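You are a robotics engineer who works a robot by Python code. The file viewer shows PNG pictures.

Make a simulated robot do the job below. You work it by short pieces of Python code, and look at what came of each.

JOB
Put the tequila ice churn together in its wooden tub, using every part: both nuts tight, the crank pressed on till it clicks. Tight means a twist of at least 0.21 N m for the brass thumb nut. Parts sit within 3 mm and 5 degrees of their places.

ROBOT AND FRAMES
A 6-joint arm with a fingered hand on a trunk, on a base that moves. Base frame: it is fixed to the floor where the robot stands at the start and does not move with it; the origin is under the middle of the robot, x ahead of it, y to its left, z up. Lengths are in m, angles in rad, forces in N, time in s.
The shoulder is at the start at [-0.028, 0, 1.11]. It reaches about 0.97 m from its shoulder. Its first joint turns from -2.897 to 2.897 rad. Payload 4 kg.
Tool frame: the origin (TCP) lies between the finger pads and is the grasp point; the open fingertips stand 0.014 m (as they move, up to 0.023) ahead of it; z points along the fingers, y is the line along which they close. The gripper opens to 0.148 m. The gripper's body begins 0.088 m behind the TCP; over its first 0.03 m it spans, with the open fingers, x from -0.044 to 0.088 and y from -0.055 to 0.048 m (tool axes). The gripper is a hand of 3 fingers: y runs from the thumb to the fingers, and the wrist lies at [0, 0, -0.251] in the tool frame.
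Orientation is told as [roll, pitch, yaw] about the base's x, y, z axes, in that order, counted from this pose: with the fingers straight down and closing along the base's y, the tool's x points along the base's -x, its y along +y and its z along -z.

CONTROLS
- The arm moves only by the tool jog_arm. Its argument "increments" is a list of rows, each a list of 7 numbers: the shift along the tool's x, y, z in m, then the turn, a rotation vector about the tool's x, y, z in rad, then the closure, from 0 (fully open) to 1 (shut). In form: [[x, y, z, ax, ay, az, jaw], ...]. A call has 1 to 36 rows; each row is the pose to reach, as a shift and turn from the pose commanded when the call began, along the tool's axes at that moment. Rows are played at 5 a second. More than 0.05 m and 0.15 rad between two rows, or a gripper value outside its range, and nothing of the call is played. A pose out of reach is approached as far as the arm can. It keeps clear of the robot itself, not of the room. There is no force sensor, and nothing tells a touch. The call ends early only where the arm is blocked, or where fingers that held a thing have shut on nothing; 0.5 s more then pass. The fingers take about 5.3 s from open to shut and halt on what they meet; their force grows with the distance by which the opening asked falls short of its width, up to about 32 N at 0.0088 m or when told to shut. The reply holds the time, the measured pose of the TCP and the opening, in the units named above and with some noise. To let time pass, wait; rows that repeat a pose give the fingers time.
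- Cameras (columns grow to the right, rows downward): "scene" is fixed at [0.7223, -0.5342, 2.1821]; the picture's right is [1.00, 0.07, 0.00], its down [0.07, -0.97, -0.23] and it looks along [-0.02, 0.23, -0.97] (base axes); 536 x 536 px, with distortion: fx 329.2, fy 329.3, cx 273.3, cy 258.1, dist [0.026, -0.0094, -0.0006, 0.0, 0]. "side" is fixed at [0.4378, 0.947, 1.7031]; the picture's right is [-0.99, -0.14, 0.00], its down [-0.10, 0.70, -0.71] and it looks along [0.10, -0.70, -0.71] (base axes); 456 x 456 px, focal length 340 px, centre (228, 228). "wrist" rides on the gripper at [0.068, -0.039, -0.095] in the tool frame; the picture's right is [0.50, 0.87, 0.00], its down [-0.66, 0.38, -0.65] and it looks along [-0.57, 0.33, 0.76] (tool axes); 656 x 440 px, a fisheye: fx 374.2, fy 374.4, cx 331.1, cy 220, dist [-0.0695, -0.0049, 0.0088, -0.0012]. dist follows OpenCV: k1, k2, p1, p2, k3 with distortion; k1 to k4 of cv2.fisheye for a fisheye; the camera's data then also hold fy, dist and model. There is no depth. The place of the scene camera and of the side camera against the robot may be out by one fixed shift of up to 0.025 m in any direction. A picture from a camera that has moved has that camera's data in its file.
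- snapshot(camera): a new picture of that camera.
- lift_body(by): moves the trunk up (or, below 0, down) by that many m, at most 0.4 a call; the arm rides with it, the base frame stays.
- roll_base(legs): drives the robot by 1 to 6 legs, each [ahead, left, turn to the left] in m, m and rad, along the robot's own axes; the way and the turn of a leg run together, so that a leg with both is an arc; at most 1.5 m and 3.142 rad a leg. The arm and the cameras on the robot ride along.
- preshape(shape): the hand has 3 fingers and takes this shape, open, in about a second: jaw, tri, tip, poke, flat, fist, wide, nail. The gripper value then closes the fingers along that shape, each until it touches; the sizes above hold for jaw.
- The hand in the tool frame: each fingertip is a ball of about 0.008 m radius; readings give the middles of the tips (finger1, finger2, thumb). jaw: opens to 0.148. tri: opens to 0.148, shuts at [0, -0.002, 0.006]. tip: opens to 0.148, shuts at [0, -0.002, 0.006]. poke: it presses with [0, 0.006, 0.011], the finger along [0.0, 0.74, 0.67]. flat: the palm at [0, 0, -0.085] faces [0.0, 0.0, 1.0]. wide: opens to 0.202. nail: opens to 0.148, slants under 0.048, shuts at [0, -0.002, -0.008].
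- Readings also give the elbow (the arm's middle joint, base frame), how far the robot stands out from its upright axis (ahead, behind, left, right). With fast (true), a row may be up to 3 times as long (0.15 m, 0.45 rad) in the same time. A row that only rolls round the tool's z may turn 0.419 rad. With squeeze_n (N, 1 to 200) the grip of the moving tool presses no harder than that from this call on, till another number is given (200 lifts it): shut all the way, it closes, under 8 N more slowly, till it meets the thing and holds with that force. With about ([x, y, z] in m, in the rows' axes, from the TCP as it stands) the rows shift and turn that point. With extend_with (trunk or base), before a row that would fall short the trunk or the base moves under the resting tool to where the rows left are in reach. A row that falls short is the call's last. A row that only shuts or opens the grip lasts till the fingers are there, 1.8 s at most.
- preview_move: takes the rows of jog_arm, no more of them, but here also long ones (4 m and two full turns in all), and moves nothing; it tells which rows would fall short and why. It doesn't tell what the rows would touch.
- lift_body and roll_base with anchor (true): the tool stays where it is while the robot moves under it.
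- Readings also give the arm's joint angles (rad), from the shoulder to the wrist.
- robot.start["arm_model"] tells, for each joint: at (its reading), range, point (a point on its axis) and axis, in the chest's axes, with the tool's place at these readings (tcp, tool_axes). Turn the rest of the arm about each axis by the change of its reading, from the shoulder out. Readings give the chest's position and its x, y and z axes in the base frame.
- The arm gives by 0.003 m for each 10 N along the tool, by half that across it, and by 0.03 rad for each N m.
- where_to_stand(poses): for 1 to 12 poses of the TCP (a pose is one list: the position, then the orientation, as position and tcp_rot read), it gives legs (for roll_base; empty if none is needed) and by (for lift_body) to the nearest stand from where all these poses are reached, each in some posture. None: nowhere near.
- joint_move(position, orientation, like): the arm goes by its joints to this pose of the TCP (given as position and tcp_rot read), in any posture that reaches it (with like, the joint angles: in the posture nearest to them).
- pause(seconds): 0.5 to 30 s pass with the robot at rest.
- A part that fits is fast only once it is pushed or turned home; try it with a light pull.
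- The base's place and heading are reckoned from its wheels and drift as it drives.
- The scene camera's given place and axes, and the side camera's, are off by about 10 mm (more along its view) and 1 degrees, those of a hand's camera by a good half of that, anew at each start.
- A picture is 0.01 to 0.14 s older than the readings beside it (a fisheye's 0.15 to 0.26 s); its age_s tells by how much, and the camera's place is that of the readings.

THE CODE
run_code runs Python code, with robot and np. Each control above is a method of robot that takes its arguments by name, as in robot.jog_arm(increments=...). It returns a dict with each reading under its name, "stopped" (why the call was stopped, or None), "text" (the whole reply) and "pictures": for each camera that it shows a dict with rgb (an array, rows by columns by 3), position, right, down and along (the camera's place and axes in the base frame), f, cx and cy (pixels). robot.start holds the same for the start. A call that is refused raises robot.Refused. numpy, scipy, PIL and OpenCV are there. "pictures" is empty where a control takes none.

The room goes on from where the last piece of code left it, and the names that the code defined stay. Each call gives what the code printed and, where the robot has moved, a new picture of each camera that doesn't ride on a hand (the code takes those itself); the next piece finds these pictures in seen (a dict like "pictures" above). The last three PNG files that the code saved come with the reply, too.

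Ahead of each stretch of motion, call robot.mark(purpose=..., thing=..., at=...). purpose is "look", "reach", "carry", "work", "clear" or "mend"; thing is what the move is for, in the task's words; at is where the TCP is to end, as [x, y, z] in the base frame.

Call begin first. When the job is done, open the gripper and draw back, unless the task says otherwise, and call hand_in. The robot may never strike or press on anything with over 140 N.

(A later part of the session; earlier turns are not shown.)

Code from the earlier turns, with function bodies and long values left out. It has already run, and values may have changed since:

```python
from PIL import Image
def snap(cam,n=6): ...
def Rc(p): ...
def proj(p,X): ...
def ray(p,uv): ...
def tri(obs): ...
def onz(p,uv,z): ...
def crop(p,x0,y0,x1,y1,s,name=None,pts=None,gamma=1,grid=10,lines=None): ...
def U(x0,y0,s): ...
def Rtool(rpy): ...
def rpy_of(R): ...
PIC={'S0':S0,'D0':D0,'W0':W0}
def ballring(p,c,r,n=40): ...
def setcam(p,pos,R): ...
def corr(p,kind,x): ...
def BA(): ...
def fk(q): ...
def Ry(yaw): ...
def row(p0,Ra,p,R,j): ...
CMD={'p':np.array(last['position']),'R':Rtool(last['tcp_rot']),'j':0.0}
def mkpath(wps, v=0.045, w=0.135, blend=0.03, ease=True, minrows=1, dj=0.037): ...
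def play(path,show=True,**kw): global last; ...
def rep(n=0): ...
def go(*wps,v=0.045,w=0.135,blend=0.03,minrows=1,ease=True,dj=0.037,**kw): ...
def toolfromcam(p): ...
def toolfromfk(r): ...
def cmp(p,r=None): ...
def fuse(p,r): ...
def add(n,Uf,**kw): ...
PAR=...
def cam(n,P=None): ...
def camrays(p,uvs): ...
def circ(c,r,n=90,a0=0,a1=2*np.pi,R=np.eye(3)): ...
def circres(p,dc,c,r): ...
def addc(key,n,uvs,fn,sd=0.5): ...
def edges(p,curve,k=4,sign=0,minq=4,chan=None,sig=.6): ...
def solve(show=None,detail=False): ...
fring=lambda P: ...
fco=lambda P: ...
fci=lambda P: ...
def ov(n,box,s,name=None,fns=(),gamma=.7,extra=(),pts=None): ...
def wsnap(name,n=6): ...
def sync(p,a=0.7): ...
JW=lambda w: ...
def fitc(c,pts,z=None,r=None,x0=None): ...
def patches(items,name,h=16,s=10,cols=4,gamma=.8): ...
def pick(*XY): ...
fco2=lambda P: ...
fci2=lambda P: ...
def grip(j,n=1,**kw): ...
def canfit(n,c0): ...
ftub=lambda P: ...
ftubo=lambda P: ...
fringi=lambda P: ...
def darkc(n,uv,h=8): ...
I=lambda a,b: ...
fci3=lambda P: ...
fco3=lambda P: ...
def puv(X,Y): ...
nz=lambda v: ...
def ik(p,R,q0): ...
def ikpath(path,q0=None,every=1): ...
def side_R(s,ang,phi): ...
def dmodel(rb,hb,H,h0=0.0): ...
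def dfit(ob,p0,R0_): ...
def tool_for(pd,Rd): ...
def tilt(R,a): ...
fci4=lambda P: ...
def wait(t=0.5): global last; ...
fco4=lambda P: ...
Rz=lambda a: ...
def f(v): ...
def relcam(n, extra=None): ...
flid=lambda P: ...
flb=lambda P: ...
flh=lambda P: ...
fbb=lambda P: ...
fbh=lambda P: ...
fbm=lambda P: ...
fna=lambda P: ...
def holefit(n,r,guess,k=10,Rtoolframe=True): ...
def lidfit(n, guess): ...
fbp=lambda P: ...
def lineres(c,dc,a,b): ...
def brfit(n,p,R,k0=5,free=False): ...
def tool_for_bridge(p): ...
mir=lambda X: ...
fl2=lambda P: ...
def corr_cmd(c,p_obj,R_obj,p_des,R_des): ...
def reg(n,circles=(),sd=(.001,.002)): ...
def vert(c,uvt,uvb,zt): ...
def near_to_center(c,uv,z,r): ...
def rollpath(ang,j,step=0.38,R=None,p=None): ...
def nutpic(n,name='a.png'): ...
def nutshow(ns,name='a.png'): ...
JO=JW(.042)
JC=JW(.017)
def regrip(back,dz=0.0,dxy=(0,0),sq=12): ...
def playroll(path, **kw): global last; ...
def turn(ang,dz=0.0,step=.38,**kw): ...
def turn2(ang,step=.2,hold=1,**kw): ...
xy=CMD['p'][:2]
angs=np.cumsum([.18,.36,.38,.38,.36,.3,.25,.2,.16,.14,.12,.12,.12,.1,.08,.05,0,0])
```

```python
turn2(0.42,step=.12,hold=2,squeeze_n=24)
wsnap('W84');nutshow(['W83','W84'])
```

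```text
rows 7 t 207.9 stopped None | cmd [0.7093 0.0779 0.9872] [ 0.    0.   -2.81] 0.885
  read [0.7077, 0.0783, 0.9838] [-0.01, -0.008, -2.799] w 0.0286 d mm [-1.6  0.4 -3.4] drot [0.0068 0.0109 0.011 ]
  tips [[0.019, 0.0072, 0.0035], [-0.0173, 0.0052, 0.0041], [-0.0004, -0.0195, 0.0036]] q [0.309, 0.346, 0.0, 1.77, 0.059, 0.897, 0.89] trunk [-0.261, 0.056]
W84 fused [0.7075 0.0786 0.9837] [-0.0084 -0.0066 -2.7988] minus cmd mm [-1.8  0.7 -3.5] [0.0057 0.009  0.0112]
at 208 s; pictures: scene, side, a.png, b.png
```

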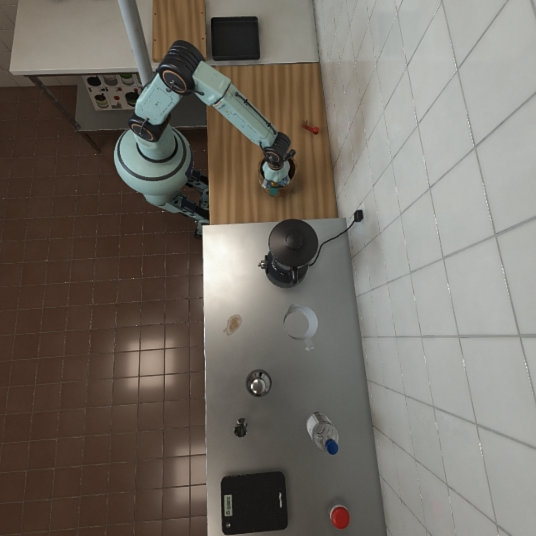

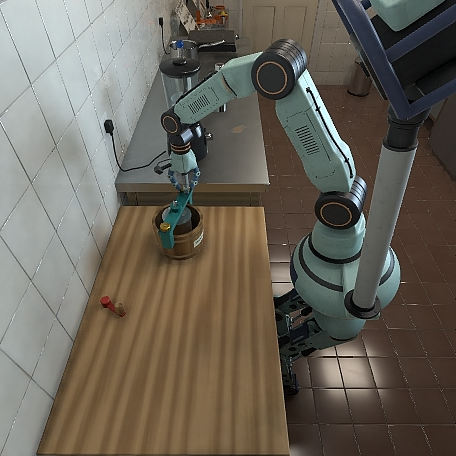

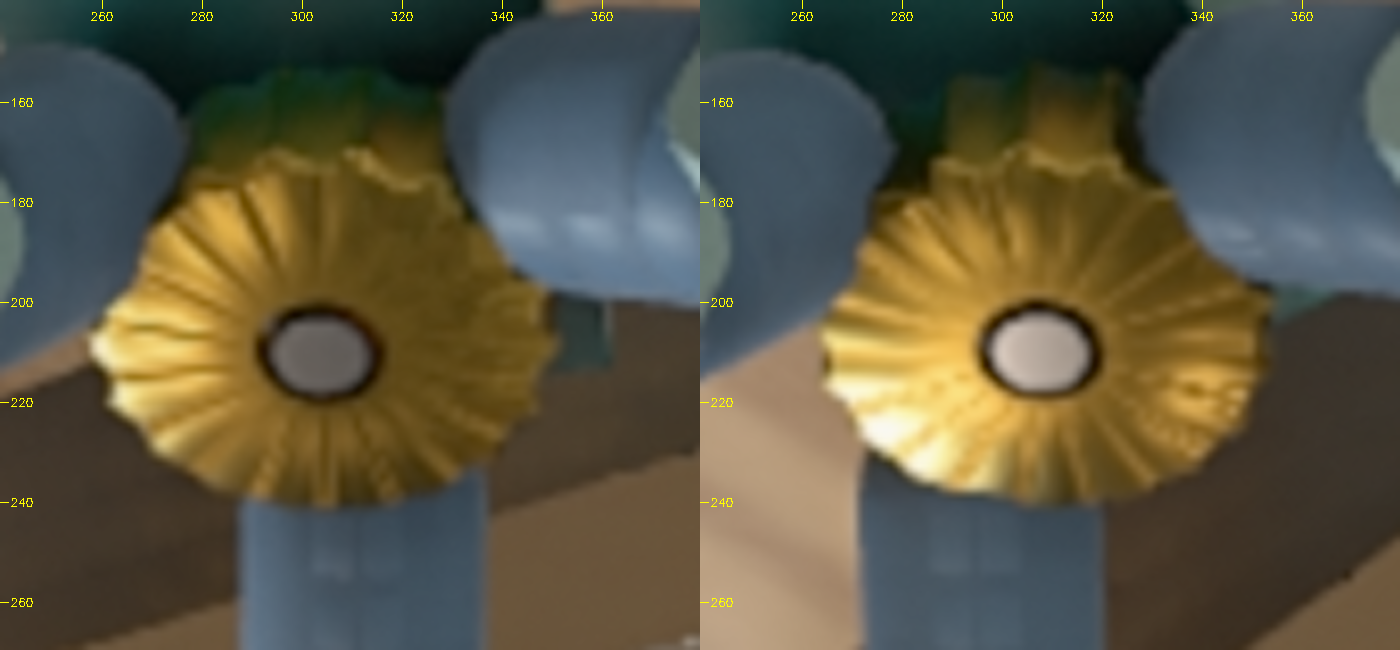

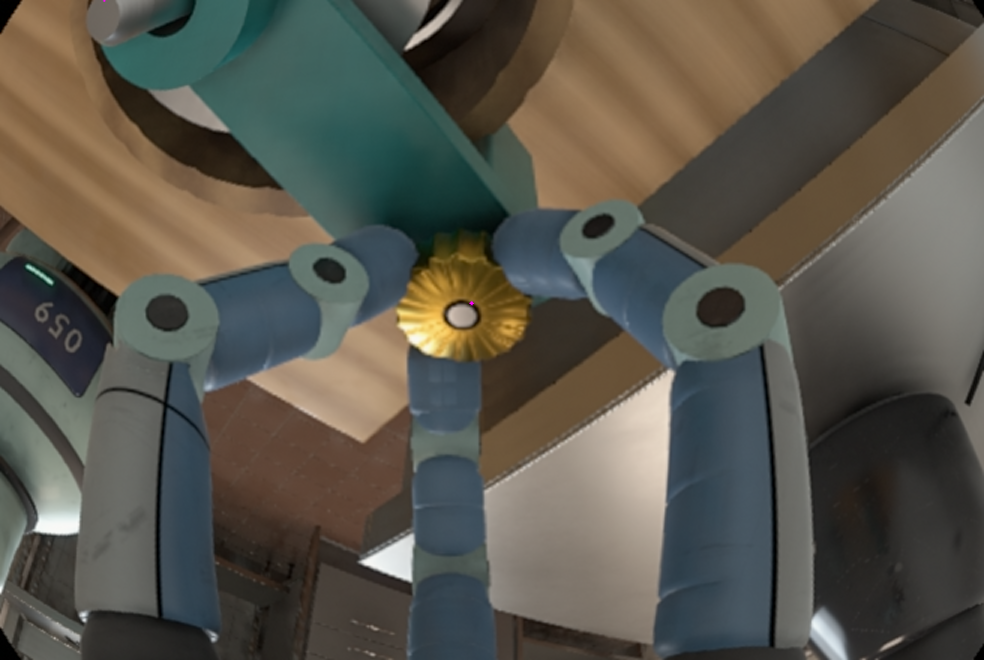

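```python
robot.mark(purpose='clear',thing='second brass thumb nut',at=[0.709,0.078,0.986])
grip(JO,squeeze_n=10)
wsnap('W85');nutshow(['W84','W85'])
```

```text
rows 1 t 209.0 stopped None | cmd [0.7093 0.0779 0.9872] [ 0.    0.   -2.81] 0.716
  read [0.7106, 0.0789, 0.9852] [-0.007, -0.004, -2.81] w 0.0417 d mm [ 1.3  1.  -2. ] drot [ 0.0053  0.0061 -0.    ]
  tips [[0.0248, 0.0133, 0.0059], [-0.0249, 0.0139, 0.0061], [-0.0002, -0.0287, 0.0062]] q [0.309, 0.346, 0.0, 1.763, 0.061, 0.901, 0.901] trunk [-0.261, 0.056]
W85 fused [0.7099 0.0779 0.9854] [-0.0071 -0.0034 -2.8101] minus cmd mm [ 0.6 -0.  -1.8] [ 0.0056  0.0056 -0.0001]
at 209 s; pictures: scene, side, a.png, b.png
```

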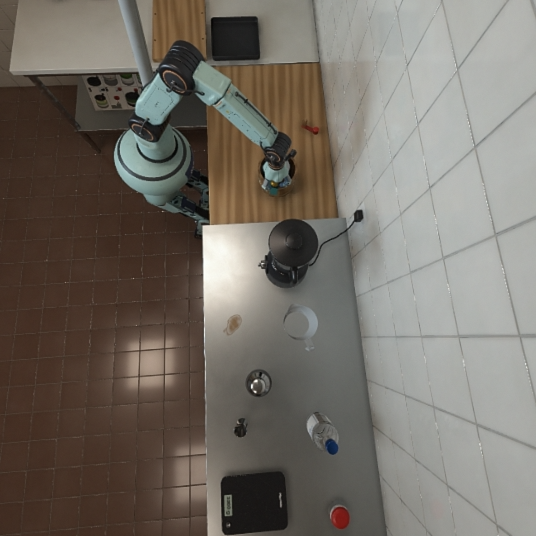

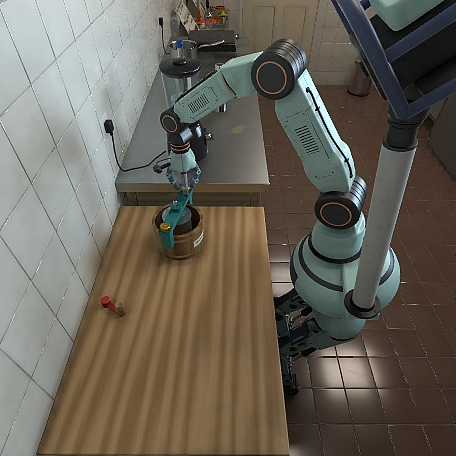

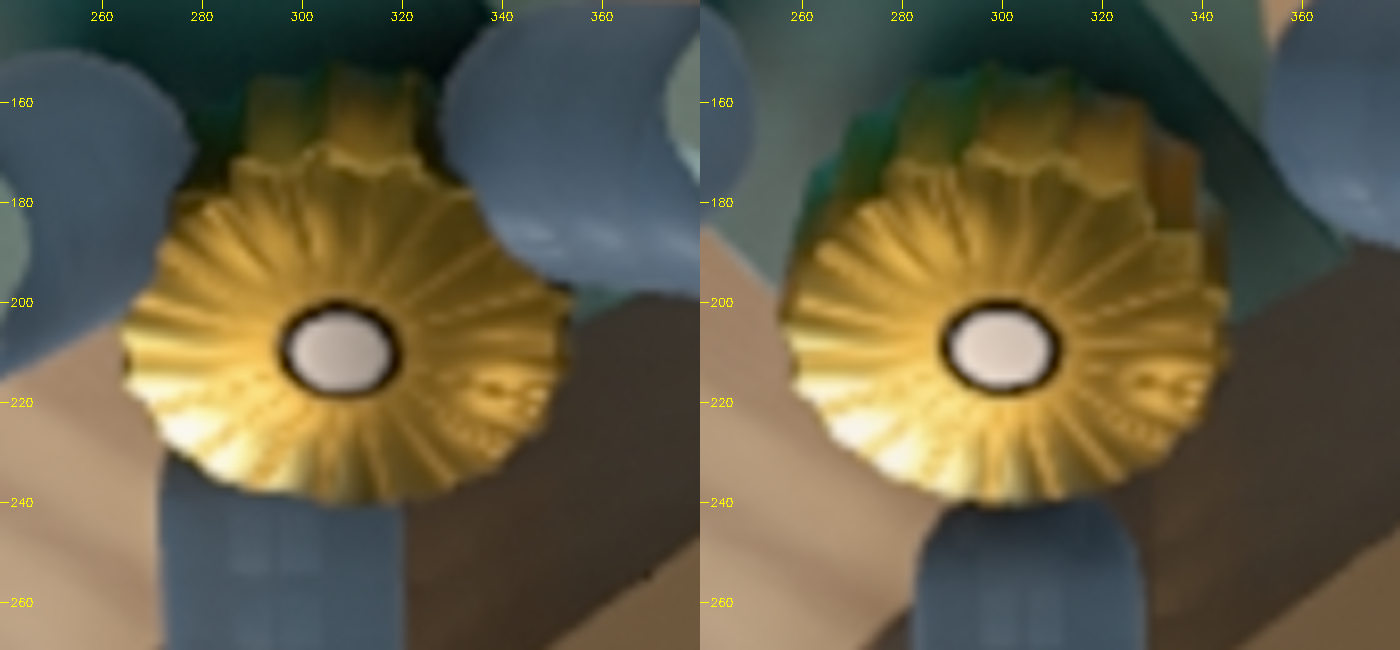

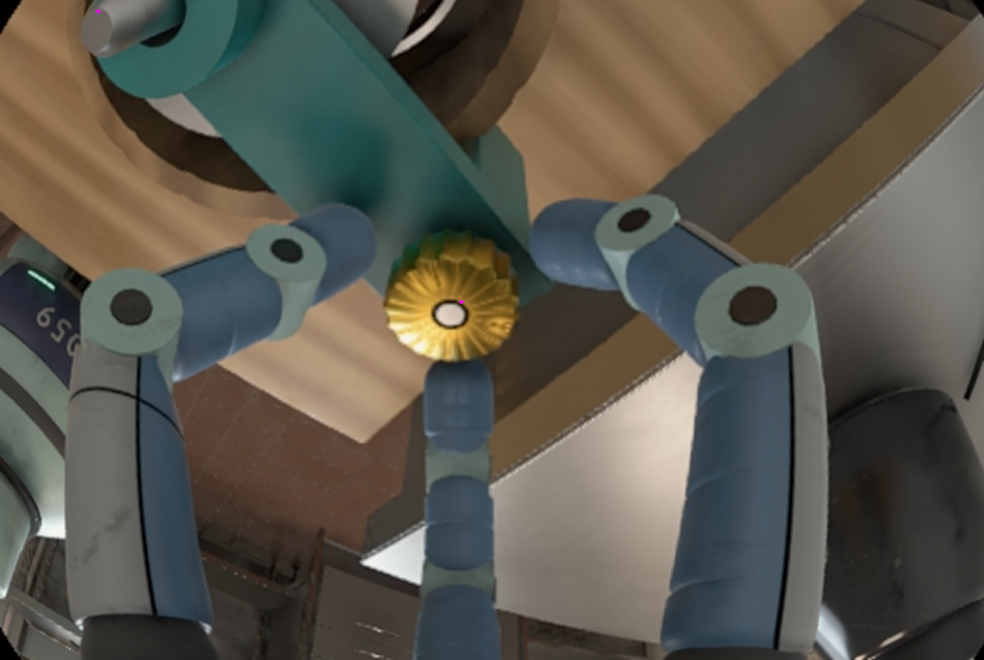

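```python
ims=[]
for n in ['W60','W62','W76','W77','W61','W58']:
    c=cam(n);u_=proj(c,[(PAR['hub']+PAR['knob'])/2-[0,0,.01]])[0];print(n,u_)
    x0,y0=int(u_[0])-45,int(u_[1])-55
    if x0<0 or y0<0 or x0+90>656 or y0+110>440: continue
    ims.append(crop(c,x0,y0,x0+90,y0+110,5,grid=20,gamma=.6,pts=proj(c,[PAR['hub'],PAR['knob']])))
ims+= [np.zeros_like(ims[0])]*(6-len(ims))
Image.fromarray(np.vstack([np.hstack(ims[:3]),np.hstack(ims[3:6])])).save('a.png')
Image.fromarray(np.hstack([crop(cam('W68'),500,60,656,440,3,grid=20,gamma=1.3),crop(cam('W70'),540,60,656,440,3,grid=20,gamma=1.3),crop(cam('W77'),0,60,150,440,3,grid=20,gamma=1.3)])).save('b.png')
for n in PIC:
    if n[0]=='W':
        c=cam(n);u_=proj(c,[PAR['hub']])[0];d=np.linalg.norm(c['position']-PAR['hub'])
        if 10<u_[0]<646 and 10<u_[1]<430 and d<.45: print(n,np.round(u_),round(d,3),np.round(c['position'],2))
```

```text
W60 [ 62.4423 110.579 ]
W62 [571.669 134.11 ]
W76 [249.7505 329.7668]
W77 [246.2994 346.3658]
W61 [154.937  231.3486]
W58 [587.472  -16.5228]
W9 [599. 256.] 0.409 [0.64 0.19 1.02]
W29 [578. 221.] 0.443 [0.64 0.19 1.08]
W30 [578. 223.] 0.442 [0.64 0.19 1.08]
W31 [418. 396.] 0.352 [0.56 0.39 0.95]
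W32 [420. 422.] 0.343 [0.56 0.39 0.92]
W33 [420. 422.] 0.342 [0.56 0.39 0.92]
W34 [418. 407.] 0.346 [0.56 0.39 0.93]
W37 [587. 237.] 0.426 [0.64 0.19 1.05]
W38 [586. 237.] 0.426 [0.64 0.19 1.05]
W39 [ 81. 370.] 0.447 [0.47 0.56 0.94]
W40 [ 75. 388.] 0.443 [0.47 0.56 0.92]
W44 [559. 241.] 0.446 [0.64 0.18 1.08]
W45 [558. 241.] 0.446 [0.64 0.18 1.08]
W48 [129. 182.] 0.417 [0.74 0.19 1.12]
W49 [124. 198.] 0.403 [0.74 0.19 1.09]
W50 [124. 202.] 0.405 [0.74 0.18 1.09]
W51 [126. 189.] 0.411 [0.74 0.19 1.11]
W52 [120. 200.] 0.398 [0.74 0.19 1.09]
W53 [117. 203.] 0.394 [0.74 0.19 1.08]
W54 [117. 203.] 0.394 [0.74 0.19 1.08]
W56 [56. 90.] 0.367 [0.78 0.21 1.08]
W57 [136. 221.] 0.397 [0.73 0.19 1.08]
W58 [598.  16.] 0.341 [0.69 0.34 1.08]
W59 [52. 82.] 0.364 [0.78 0.22 1.08]
W60 [52. 82.] 0.364 [0.78 0.22 1.08]
W61 [131. 216.] 0.397 [0.73 0.19 1.08]
W62 [561. 161.] 0.374 [0.66 0.31 1.08]
W64 [53. 82.] 0.365 [0.78 0.22 1.08]
W65 [128. 215.] 0.396 [0.73 0.19 1.08]
W66 [560. 164.] 0.374 [0.66 0.31 1.08]
W67 [560. 164.] 0.374 [0.66 0.31 1.08]
W73 [451. 414.] 0.4 [0.87 0.07 0.93]
at 209 s; pictures: a.png, b.png
```

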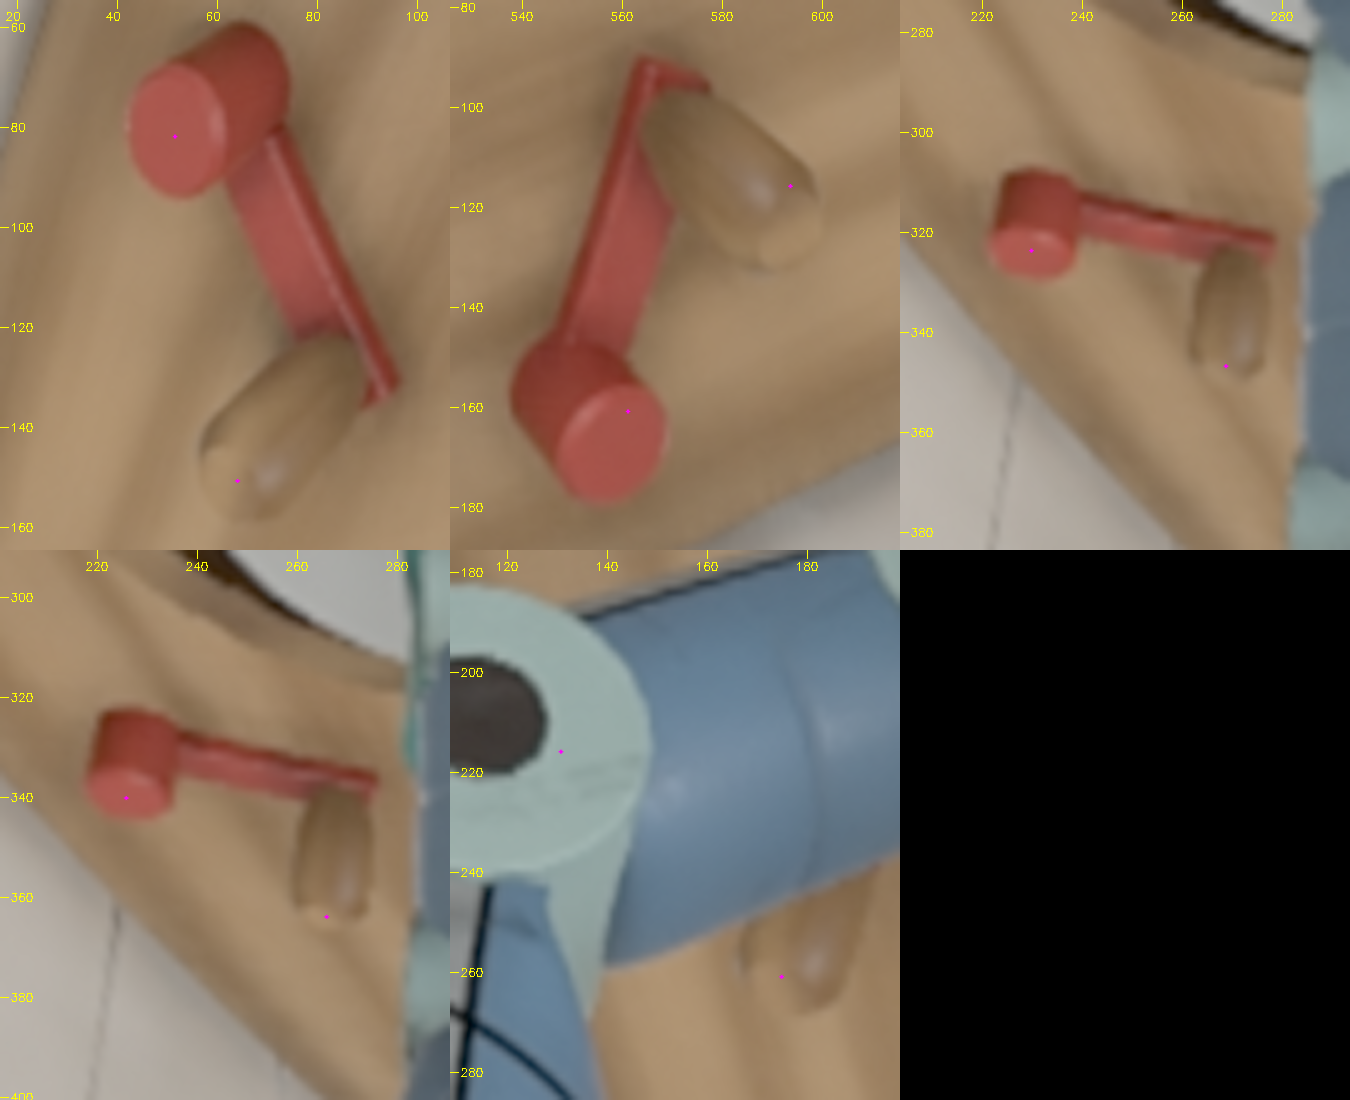

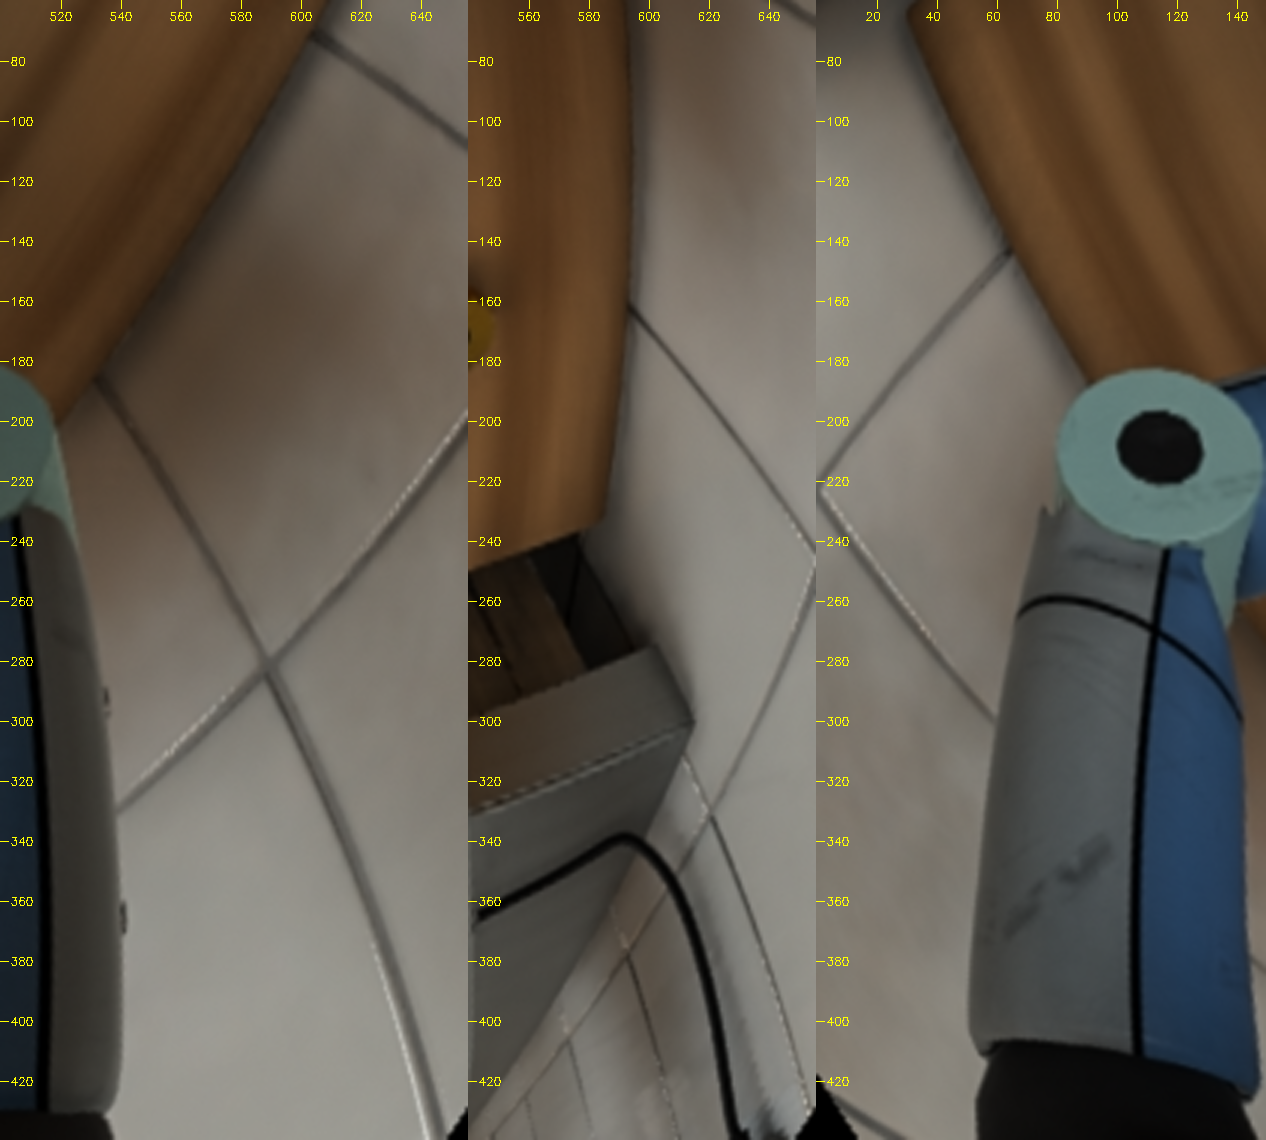

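```python
def T(d): 
    X,e=tri([(cam(n),np.array(uv,float)) for n,uv in d.items()]);print(np.round(X,4),[list(x) for x in e]);return X
nw=np.array([0.989,0.146,0])
X=T({'W68':(589.5,283),'W69':(582.7,322),'W77':(1.5,222),'W70':(655,246)});print('wall',X@nw)
for n,uvs in [('W68',[(603,72),(531,184)]),('W70',[(594,120),(585,232)]),('W77',[(31,64),(66,143),(220,374.5)]),('W73',[(22,40),(116,168),(280,322)]),('W62',[(570,189),(614,167)])]:
    for uv in uvs:
        X=onz(cam(n),uv,0.798);print(n,np.round(X,3),round(X@nw,4))
print('hub');H=T({'W60':(52,80.5),'W62':(557.7,167.2),'W76':(230,324.7),'W77':(226.2,339.6)})
print('arm corner top');A=T({'W60':(93,133),'W62':(565.5,93.5),'W76':(278.3,322.7),'W77':(275.7,337.7)})
print('arm corner bot');A0=T({'W60':(96.5,130.5),'W62':(564,90),'W76':(278.5,320.3),'W77':(276,335.5)})
print('knob');K=T({'W60':(63.5,150),'W62':(592,124.5),'W76':(268.5,346),'W77':(266.5,363)})
# finger knuckles in tool frame
for n,pts in [('W85',[(753/1.5,305/1.5),(633/1.5,219/1.5),(815/1.5,318/1.5),(827/1.5,480/1.5)]),('W74',[(722/1.5,313/1.5),(605/1.5,235/1.5),(782/1.5,325/1.5)])]:
    c=cam(n);o=c['tR'].T@(c['position']-c['tp']);e=np.array([.866,.5,0]);m=np.array([.5,-.866,0])
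    for uv in pts:
        d=c['tR'].T@ray(c,uv)
        for off in (0.009,0.011):
            t=(off-o@m)/(d@m);P=o+t*d;print(n,off,'r',round(P@e,4),'z',round(P[2],4),end=' | ')
        print()
ims=[]
for n in ['W31','W34','W9','W39']:
    c=cam(n);u_=proj(c,[(PAR['hub']+PAR['knob'])/2-[0,0,.01]])[0]
    x0,y0=int(np.clip(u_[0]-45,0,566)),int(np.clip(u_[1]-55,0,330))
    ims.append(crop(c,x0,y0,x0+90,y0+110,5,grid=20,gamma=.6,pts=proj(c,[H,K,A,A0])))
Image.fromarray(np.vstack([np.hstack(ims[:2]),np.hstack(ims[2:])])).save('a.png')
```

```text
[1.0352 0.1396 0.9059] [[np.float64(-70.0), np.float64(62.2)], [np.float64(23.6), np.float64(-33.6)], [np.float64(1.2), np.float64(4.5)], [np.float64(17.7), np.float64(-38.6)]]
wall 1.044227802817767
W68 [0.957 0.413 0.798] 1.0065
W68 [0.971 0.264 0.798] 0.9992
W70 [0.984 0.177 0.798] 0.9993
W70 [1.01  0.014 0.798] 1.0008
W77 [1.005 0.014 0.798] 0.9957
W77 [0.991 0.118 0.798] 0.9971
W77 [0.955 0.621 0.798] 1.0353
W73 [1.007 0.017 0.798] 0.9988
W73 [0.997 0.108 0.798] 1.0015
W73 [0.974 0.249 0.798] 0.9995
W62 [0.947 0.476 0.798] 1.0056
W62 [0.939 0.546 0.798] 1.0081
hub
[0.8799 0.4408 0.8289] [[np.float64(0.2), np.float64(-0.3)], [np.float64(-0.6), np.float64(-1.5)], [np.float64(-0.9), np.float64(0.1)], [np.float64(-1.2), np.float64(2.1)]]
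arm corner top
[0.8146 0.4657 0.8115] [[np.float64(0.5), np.float64(-0.9)], [np.float64(-0.9), np.float64(-3.0)], [np.float64(-2.0), np.float64(1.3)], [np.float64(-2.2), np.float64(2.8)]]
arm corner bot
[0.8143 0.4672 0.8054] [[np.float64(-0.6), np.float64(-0.4)], [np.float64(-1.5), np.float64(-2.7)], [np.float64(-1.5), np.float64(1.0)], [np.float64(-1.8), np.float64(2.1)]]
knob
[0.8254 0.4668 0.8534] [[np.float64(0.0), np.float64(-0.7)], [np.float64(-1.3), np.float64(-2.8)], [np.float64(-1.3), np.float64(1.9)], [np.float64(-2.3), np.float64(2.4)]]
W85 0.009 r 0.0547 z -0.0414 | W85 0.011 r 0.0543 z -0.0434 | 
W85 0.009 r 0.0435 z -0.0098 | W85 0.011 r 0.0436 z -0.013 | 
W85 0.009 r 0.0614 z -0.0481 | W85 0.011 r 0.0608 z -0.0498 | 
W85 0.009 r 0.054 z -0.0695 | W85 0.011 r 0.0537 z -0.0705 | 
W74 0.009 r 0.0502 z -0.0404 | W74 0.011 r 0.05 z -0.0424 | 
W74 0.009 r 0.0377 z -0.0108 | W74 0.011 r 0.038 z -0.014 | 
W74 0.009 r 0.0569 z -0.0468 | W74 0.011 r 0.0565 z -0.0486 |
at 209 s; pictures: a.png
```

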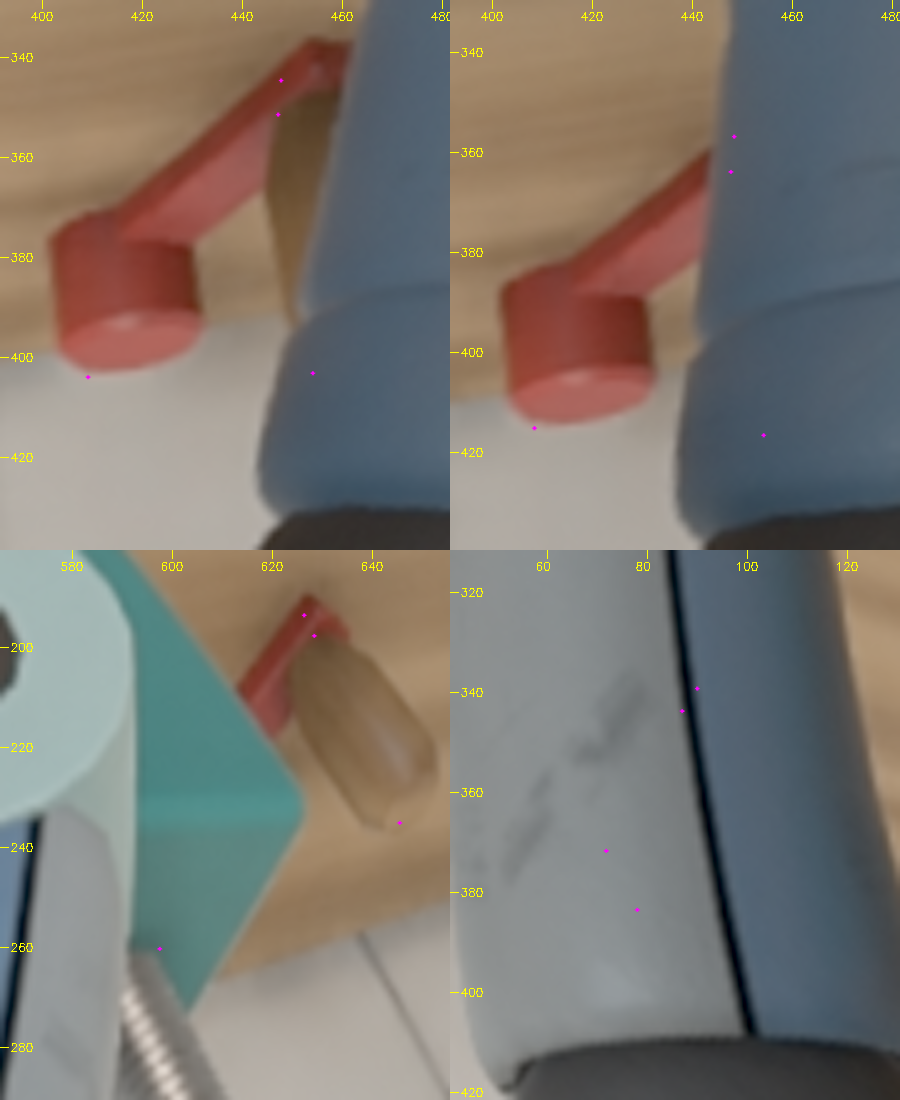

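```python
def T(d): 
    X,e=tri([(cam(n),np.array(uv,float)) for n,uv in d.items()]);print(np.round(X,4),np.round(e,1).tolist());return X
X=T({'W69':(582.7,322),'W77':(1.5,222),'W70':(655,246)});print('wall',X@nw)
c=cam('W68');d=ray(c,(589.5,283));X2=c['position']+d*((X@nw-c['position']@nw)/(d@nw));print(X2)
X3=2*X2-X;X4=2*X3-X2
print('hub');H=T({'W31':(417.7,396.7),'W34':(417.8,408.3),'W76':(230,324.7),'W77':(226.2,339.6)})
A=T({'W31':(454.5,342.5),'W9':(629,194),'W76':(278.3,322.7),'W77':(275.7,337.7)})
A0=T({'W31':(454.5,336),'W9':(627,189.5),'W76':(278.5,320.3),'W77':(276,335.5)})
ims=[]
for n in ['W76','W31','W48','W44']:
    c=cam(n);ims.append(crop(c,0,0,656,440,1,grid=40,gamma=1.2,pts=proj(c,[X,X2,X3,X4])))
Image.fromarray(np.vstack([np.hstack(ims[:2]),np.hstack(ims[2:])])).save('a.png')
Image.fromarray(np.hstack([crop(cam('S30'),290,90,380,220,7,grid=20,gamma=1.5,pts=proj(cam('S30'),[X,X2,X3,X4,H])),crop(cam('D30'),40,150,160,330,5,grid=20,gamma=1.2,pts=proj(cam('D30'),[X,X2,X3,X4,H]))[:900].repeat(1,0)[np.minimum(np.arange(910),899)]])).save('b.png')
```

```text
[0.9964 0.119  0.928 ] [[-1.6, -2.5], [-1.8, 1.0], [0.2, 0.9]]
wall 1.0028460803394759
[0.9751 0.2635 0.9335]
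hub
[0.8825 0.4501 0.8217] [[0.2, 0.2], [-0.4, -0.5], [0.0, -0.6], [-0.2, 1.1]]
[0.8145 0.473  0.8042] [[-0.2, 0.0], [0.0, -1.2], [-0.6, -0.0], [-0.7, 1.2]]
[0.8141 0.4742 0.7984] [[-0.0, 0.1], [-0.0, -0.5], [-0.2, -0.3], [-0.4, 0.6]]
at 209 s; pictures: a.png, b.png
```

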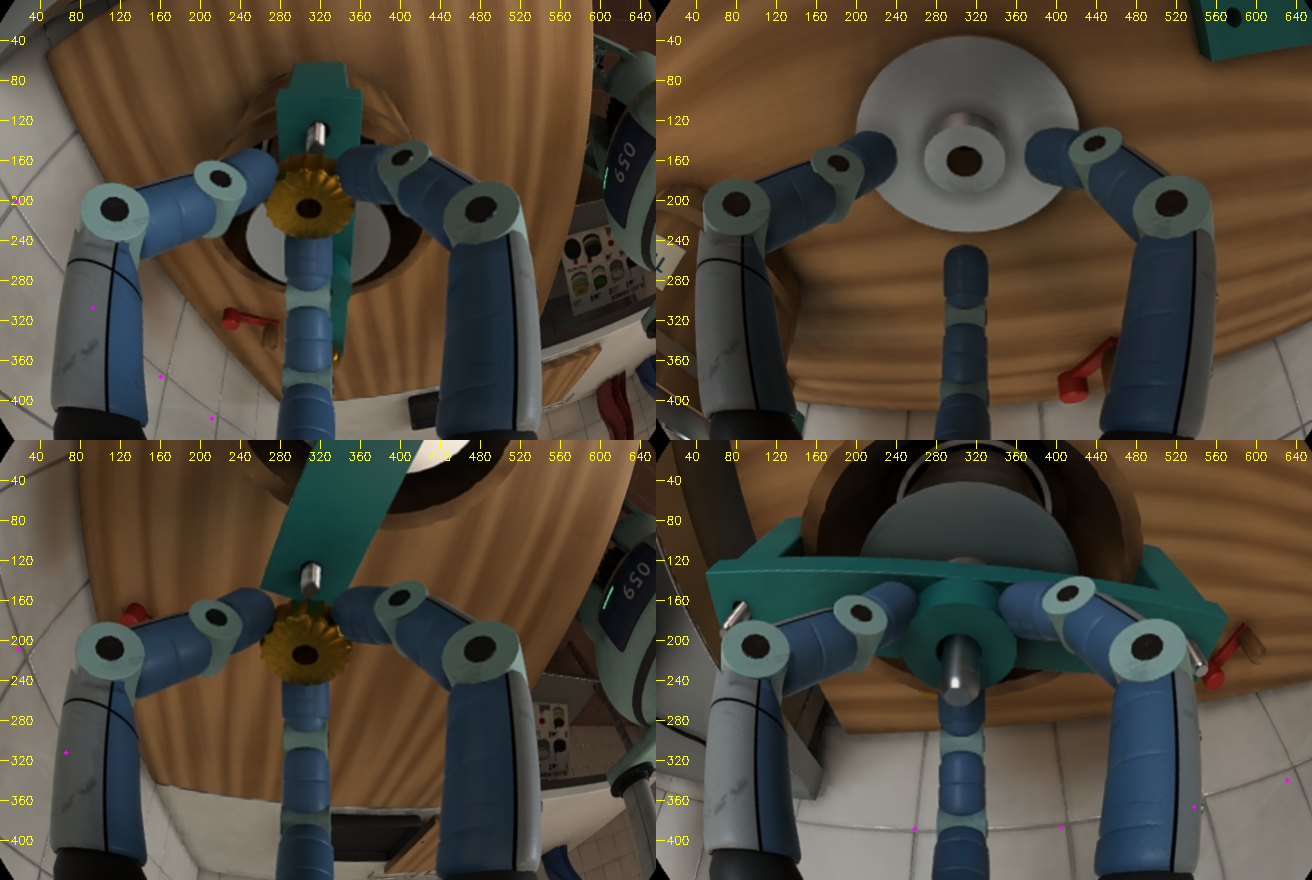

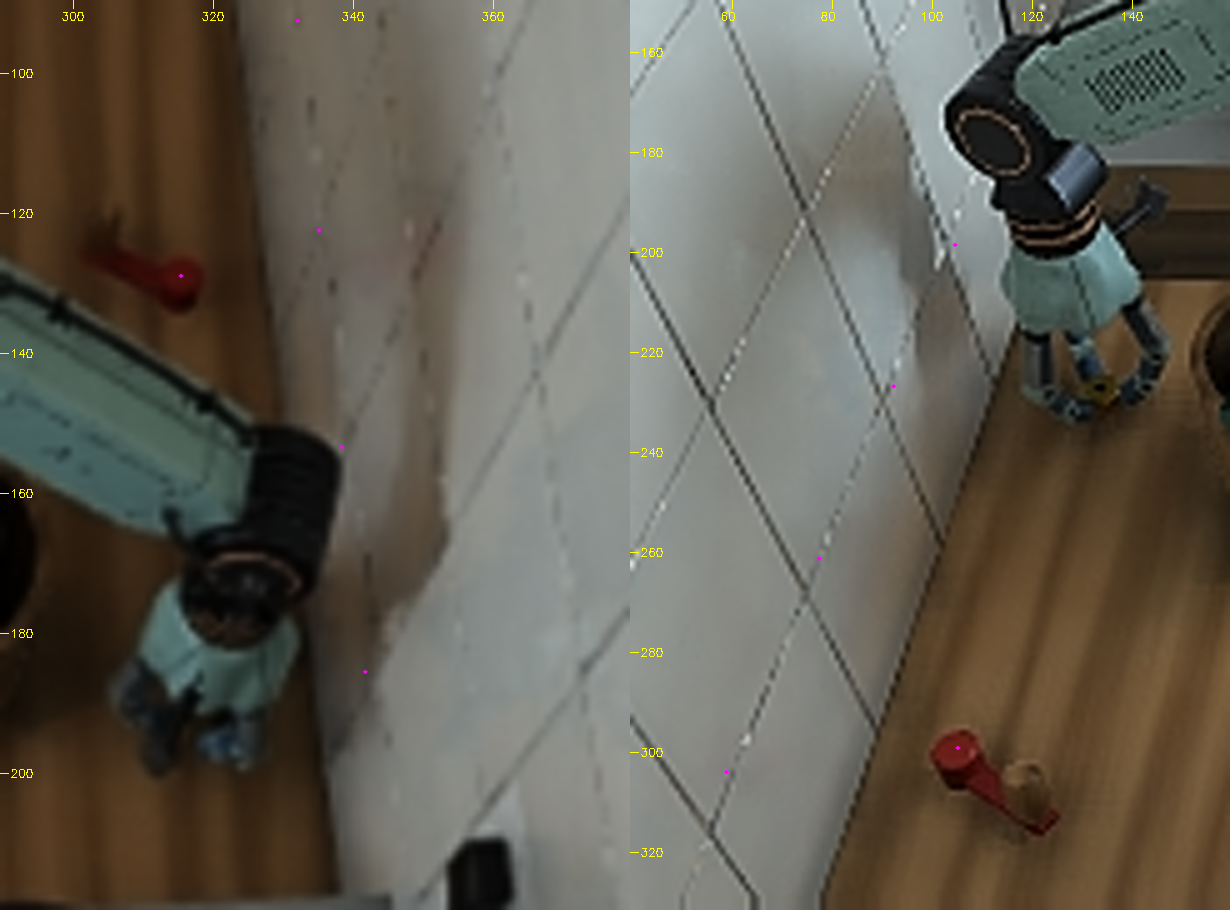

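```python
Y2=T({'D30':(90,229),'W44':(404,385),'W68':(589.5,283)});Y3=T({'D30':(75,268),'W76':(211,420),'W44':(544,367)});Y4=T({'D30':(56,316),'W44':(638,327),'W48':(26,217)})
print(Y2@nw,Y3@nw,Y4@nw,H@nw)
HUB=np.array([0.8828,0.4503,0.821])
def handpts(p,R):
    P=[]
    for a in np.radians([30,150,-90]):
        e=np.array([np.cos(a),np.sin(a),0]);m=np.array([-e[1],e[0],0])
        for r,z in [(0.038,0.006),(0.051,-0.012),(0.063,-0.045),(0.056,-0.088)]:
            for s in(-.011,.011):P.append(e*r+m*s+[0,0,z])
    for a in np.arange(0,6.28,.2):
        for z in(-.088,-.136,-.25):P.append([.05*np.cos(a),.05*np.sin(a),z])
    P+=[[.088,-.055,-.1],[.088,-.02,-.1],[.055,-.06,-.1]]
    return p+np.array(P)@R.T
yc=0.77
path=mkpath([([0.7093,0.0779,1.04],-2.25,JW(.040)),([0.79,0.27,1.05],-0.65,None),([0.868,0.445,0.99],yc,None),([0.8805,0.449,0.92],None,None),([0.8813,0.4497,0.852],None,None)],w=0.145,blend=0.03)
path.append(path[-1]);print(len(path));ikpath(path,every=4)
print(np.round([1.002-(handpts(p,R)@nw).max() for p,R,j in path],3))
print(np.round([np.linalg.norm((handpts(p,R)-PAR['shaft']),axis=1).min() for p,R,j in path],3))
print(np.linalg.norm((handpts(np.r_[HUB[:2],.8195],Ry(yc))-PAR['knob'])[:,:2],axis=1)[:24].min())
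```

```text
[0.9787 0.2635 0.9309] [[1.4, -1.8], [-0.8, 0.9], [0.5, -1.3]]
[0.9028 0.4061 0.9717] [[16.1, -12.5], [-21.9, -18.5], [24.9, 2.3]]
[0.9953 0.5497 0.8722] [[-8.8, -1.8], [-50.8, -2.2], [23.5, 33.9]]
1.0064188009396966 0.9521953292878783 1.064586140464807 0.9384738409640159
30
0 [0.709 0.078 0.994] [0.31 0.33 0.   1.76 0.06 0.91 0.83] 0.0 wrist [0.709 0.078 1.245] 
4 [0.715 0.091 1.038] [0.28 0.28 0.   1.7  0.05 1.02 0.29] 0.0 wrist [0.715 0.091 1.289] 
8 [0.743 0.158 1.044] [ 0.13  0.3   0.    1.64  0.02  1.06 -0.13] 0.0 wrist [0.743 0.158 1.295] 
12 [0.772 0.228 1.048] [-0.01  0.36  0.    1.53 -0.    1.11 -0.55] 0.0 wrist [0.772 0.228 1.299] 
16 [0.802 0.298 1.04 ] [-0.14  0.46  0.    1.38 -0.02  1.16 -1.  ] 0.0 wrist [0.802 0.298 1.291] 
20 [0.834 0.369 1.016] [-0.25  0.62  0.    1.18 -0.04  1.2  -1.46] 0.0 wrist [0.834 0.369 1.267] 
24 [0.865 0.436 0.988] [-0.34  0.81  0.    0.9  -0.05  1.29 -1.95] 0.0 wrist [0.865 0.436 1.239] 
28 [0.881 0.45  0.852] [-0.34  1.04  0.    0.83 -0.05  1.13 -1.98] 0.0 wrist [0.881 0.45  1.103] 
29 [0.881 0.45  0.852] [-0.34  1.04  0.    0.83 -0.05  1.13 -1.98] 0.0 wrist [0.881 0.45  1.103] 
[0.209 0.216 0.224 0.223 0.218 0.212 0.205 0.2   0.194 0.184 0.175 0.162 0.147 0.134 0.122 0.111 0.101 0.091 0.08  0.071 0.063 0.057 0.051 0.042 0.033 0.022
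 0.016 0.015 0.015 0.015]
[0.049 0.057 0.066 0.068 0.067 0.056 0.047 0.042 0.038 0.037 0.037 0.042 0.052 0.067 0.082 0.095 0.109 0.124 0.142 0.162 0.173 0.18  0.19  0.204 0.217 0.222
 0.221 0.225 0.228 0.228]
0.02768651052317955
at 209 s; pictures: none, as the robot has not moved
```

```python
robot.mark(purpose='reach',thing='crank',at=[0.8828,0.4503,0.8195])
path=mkpath([([0.7093,0.0779,1.04],-2.25,JW(.040)),([0.79,0.27,1.05],-0.65,None),([0.868,0.445,0.99],yc,None),([0.8805,0.449,0.92],None,None),([0.8813,0.4497,0.852],None,None)],w=0.145,v=0.03,blend=0.03)
path+=[path[-1]]*2;print(len(path))
play(path)
wsnap('W86');c=cam('W86')
crop(c,0,0,656,440,2,'a.png',grid=40,gamma=.8,pts=proj(c,[HUB,PAR['knob'],A,A0]))
```

```text
33
rows 33 t 215.7 stopped None | cmd [0.8813 0.4497 0.852 ] [0.   0.   0.77] 0.73
  read [0.8803, 0.4492, 0.851] [0.003, 0.001, 0.767] w 0.0406 d mm [-1.  -0.5 -1. ] drot [ 0.0015  0.0028 -0.003 ]
  tips [[0.0248, 0.0133, 0.0059], [-0.0237, 0.0136, 0.0061], [-0.0003, -0.0276, 0.0059]] q [-0.337, 1.044, 0.0, 0.838, -0.052, 1.124, -1.976] trunk [-0.261, 0.056]
W86 fused [0.8803 0.4494 0.8504] [0.0017 0.0018 0.7669] minus cmd mm [-1.  -0.3 -1.6] [ 0.      0.0025 -0.0031]
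at 216 s; pictures: scene, side, a.png
```

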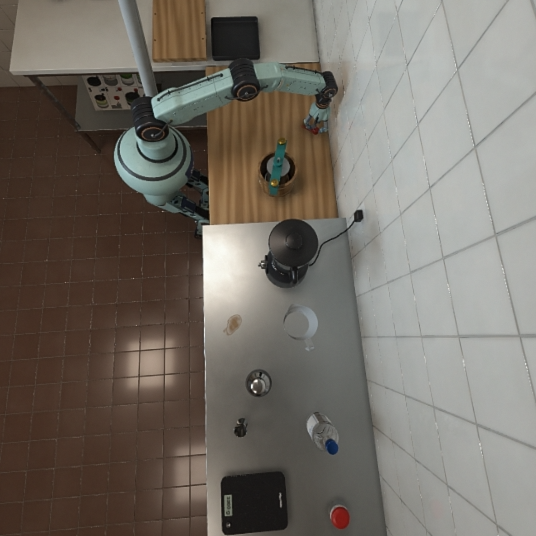

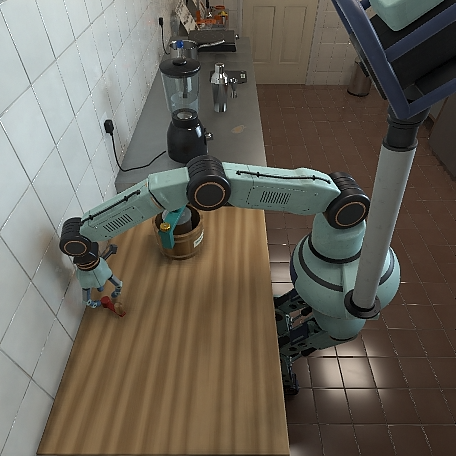

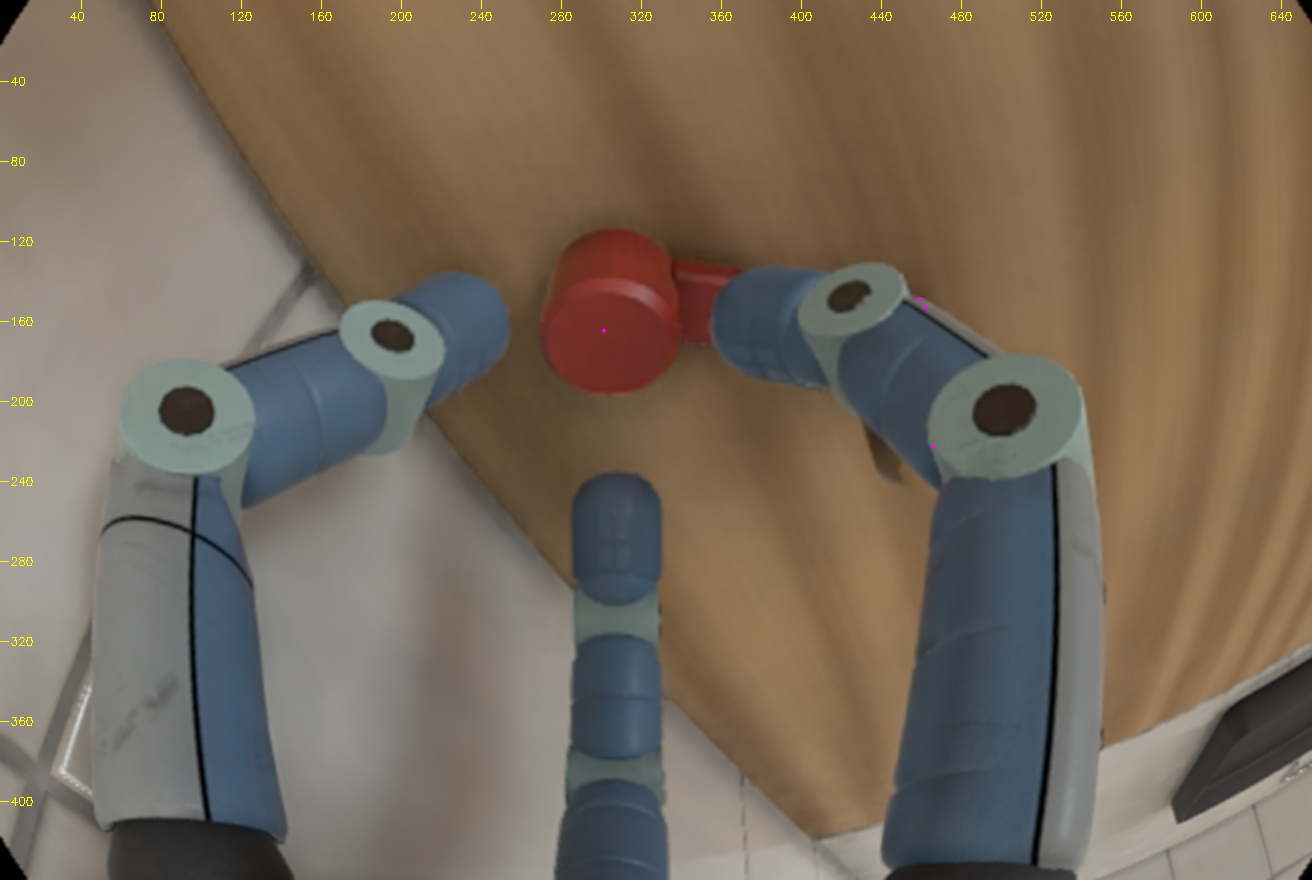

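```python
c=cam('W86')
crop(c,255,100,375,210,9,'a.png',grid=10,gamma=.6)
for z in (0.8205,0.822,0.8235):
    Xc=onz(c,(304.5,171.2),z);print(z,Xc,np.linalg.norm(onz(c,(270.3,167),z-.002)-onz(c,(339.3,167),z-.002))/2, near_to_center(c,(307,114),0.7995,0.0135))
```

```text
0.8205 [0.8827 0.4538 0.8205] 0.013955824667751256 [0.8833 0.4513 0.7995]
0.822 [0.8823 0.4529 0.822 ] 0.013790866523580624 [0.8833 0.4513 0.7995]
0.8235 [0.882  0.452  0.8235] 0.013625908379410042 [0.8833 0.4513 0.7995]
at 216 s; pictures: a.png
```

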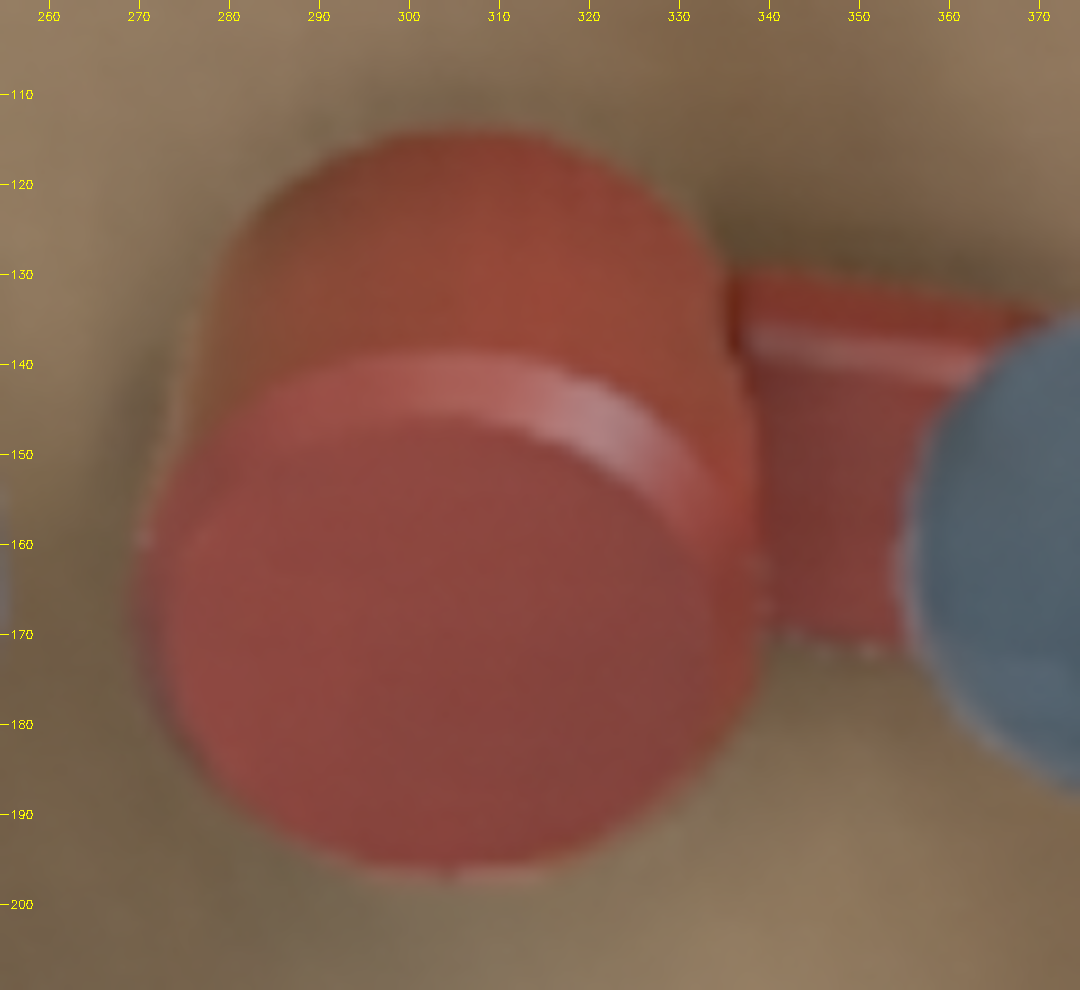

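```python
p=CMD['p']+[0.0028,0.0018,-0.0304]
path=mkpath([(CMD['p']+[0.0028,0.0018,-0.014],None,None),(p,None,None)],v=0.011,blend=0.005)
path.append((p,CMD['R'],JC))
play(path,squeeze_n=18)
wsnap('W87');c=cam('W87')
crop(c,0,0,656,440,2,'a.png',grid=40,gamma=.7)
```

```text
rows 5 t 218.0 stopped None | cmd [0.8841 0.4515 0.8216] [0.   0.   0.77] 0.885
  read [0.8844, 0.452, 0.8206] [0.003, 0.001, 0.767] w 0.0262 d mm [ 0.3  0.5 -1. ] drot [ 0.0015  0.0028 -0.003 ]
  tips [[0.0169, 0.0081, 0.0053], [-0.0173, 0.0095, 0.0041], [-0.0002, -0.018, 0.0053]] q [-0.337, 1.117, 0.0, 0.778, -0.054, 1.112, -1.974] trunk [-0.261, 0.056]
W87 fused [0.8841 0.4523 0.8201] [0.0013 0.0023 0.7667] minus cmd mm [-0.   0.8 -1.5] [-0.0007  0.0026 -0.0033]
at 218 s; pictures: scene, side, a.png
```

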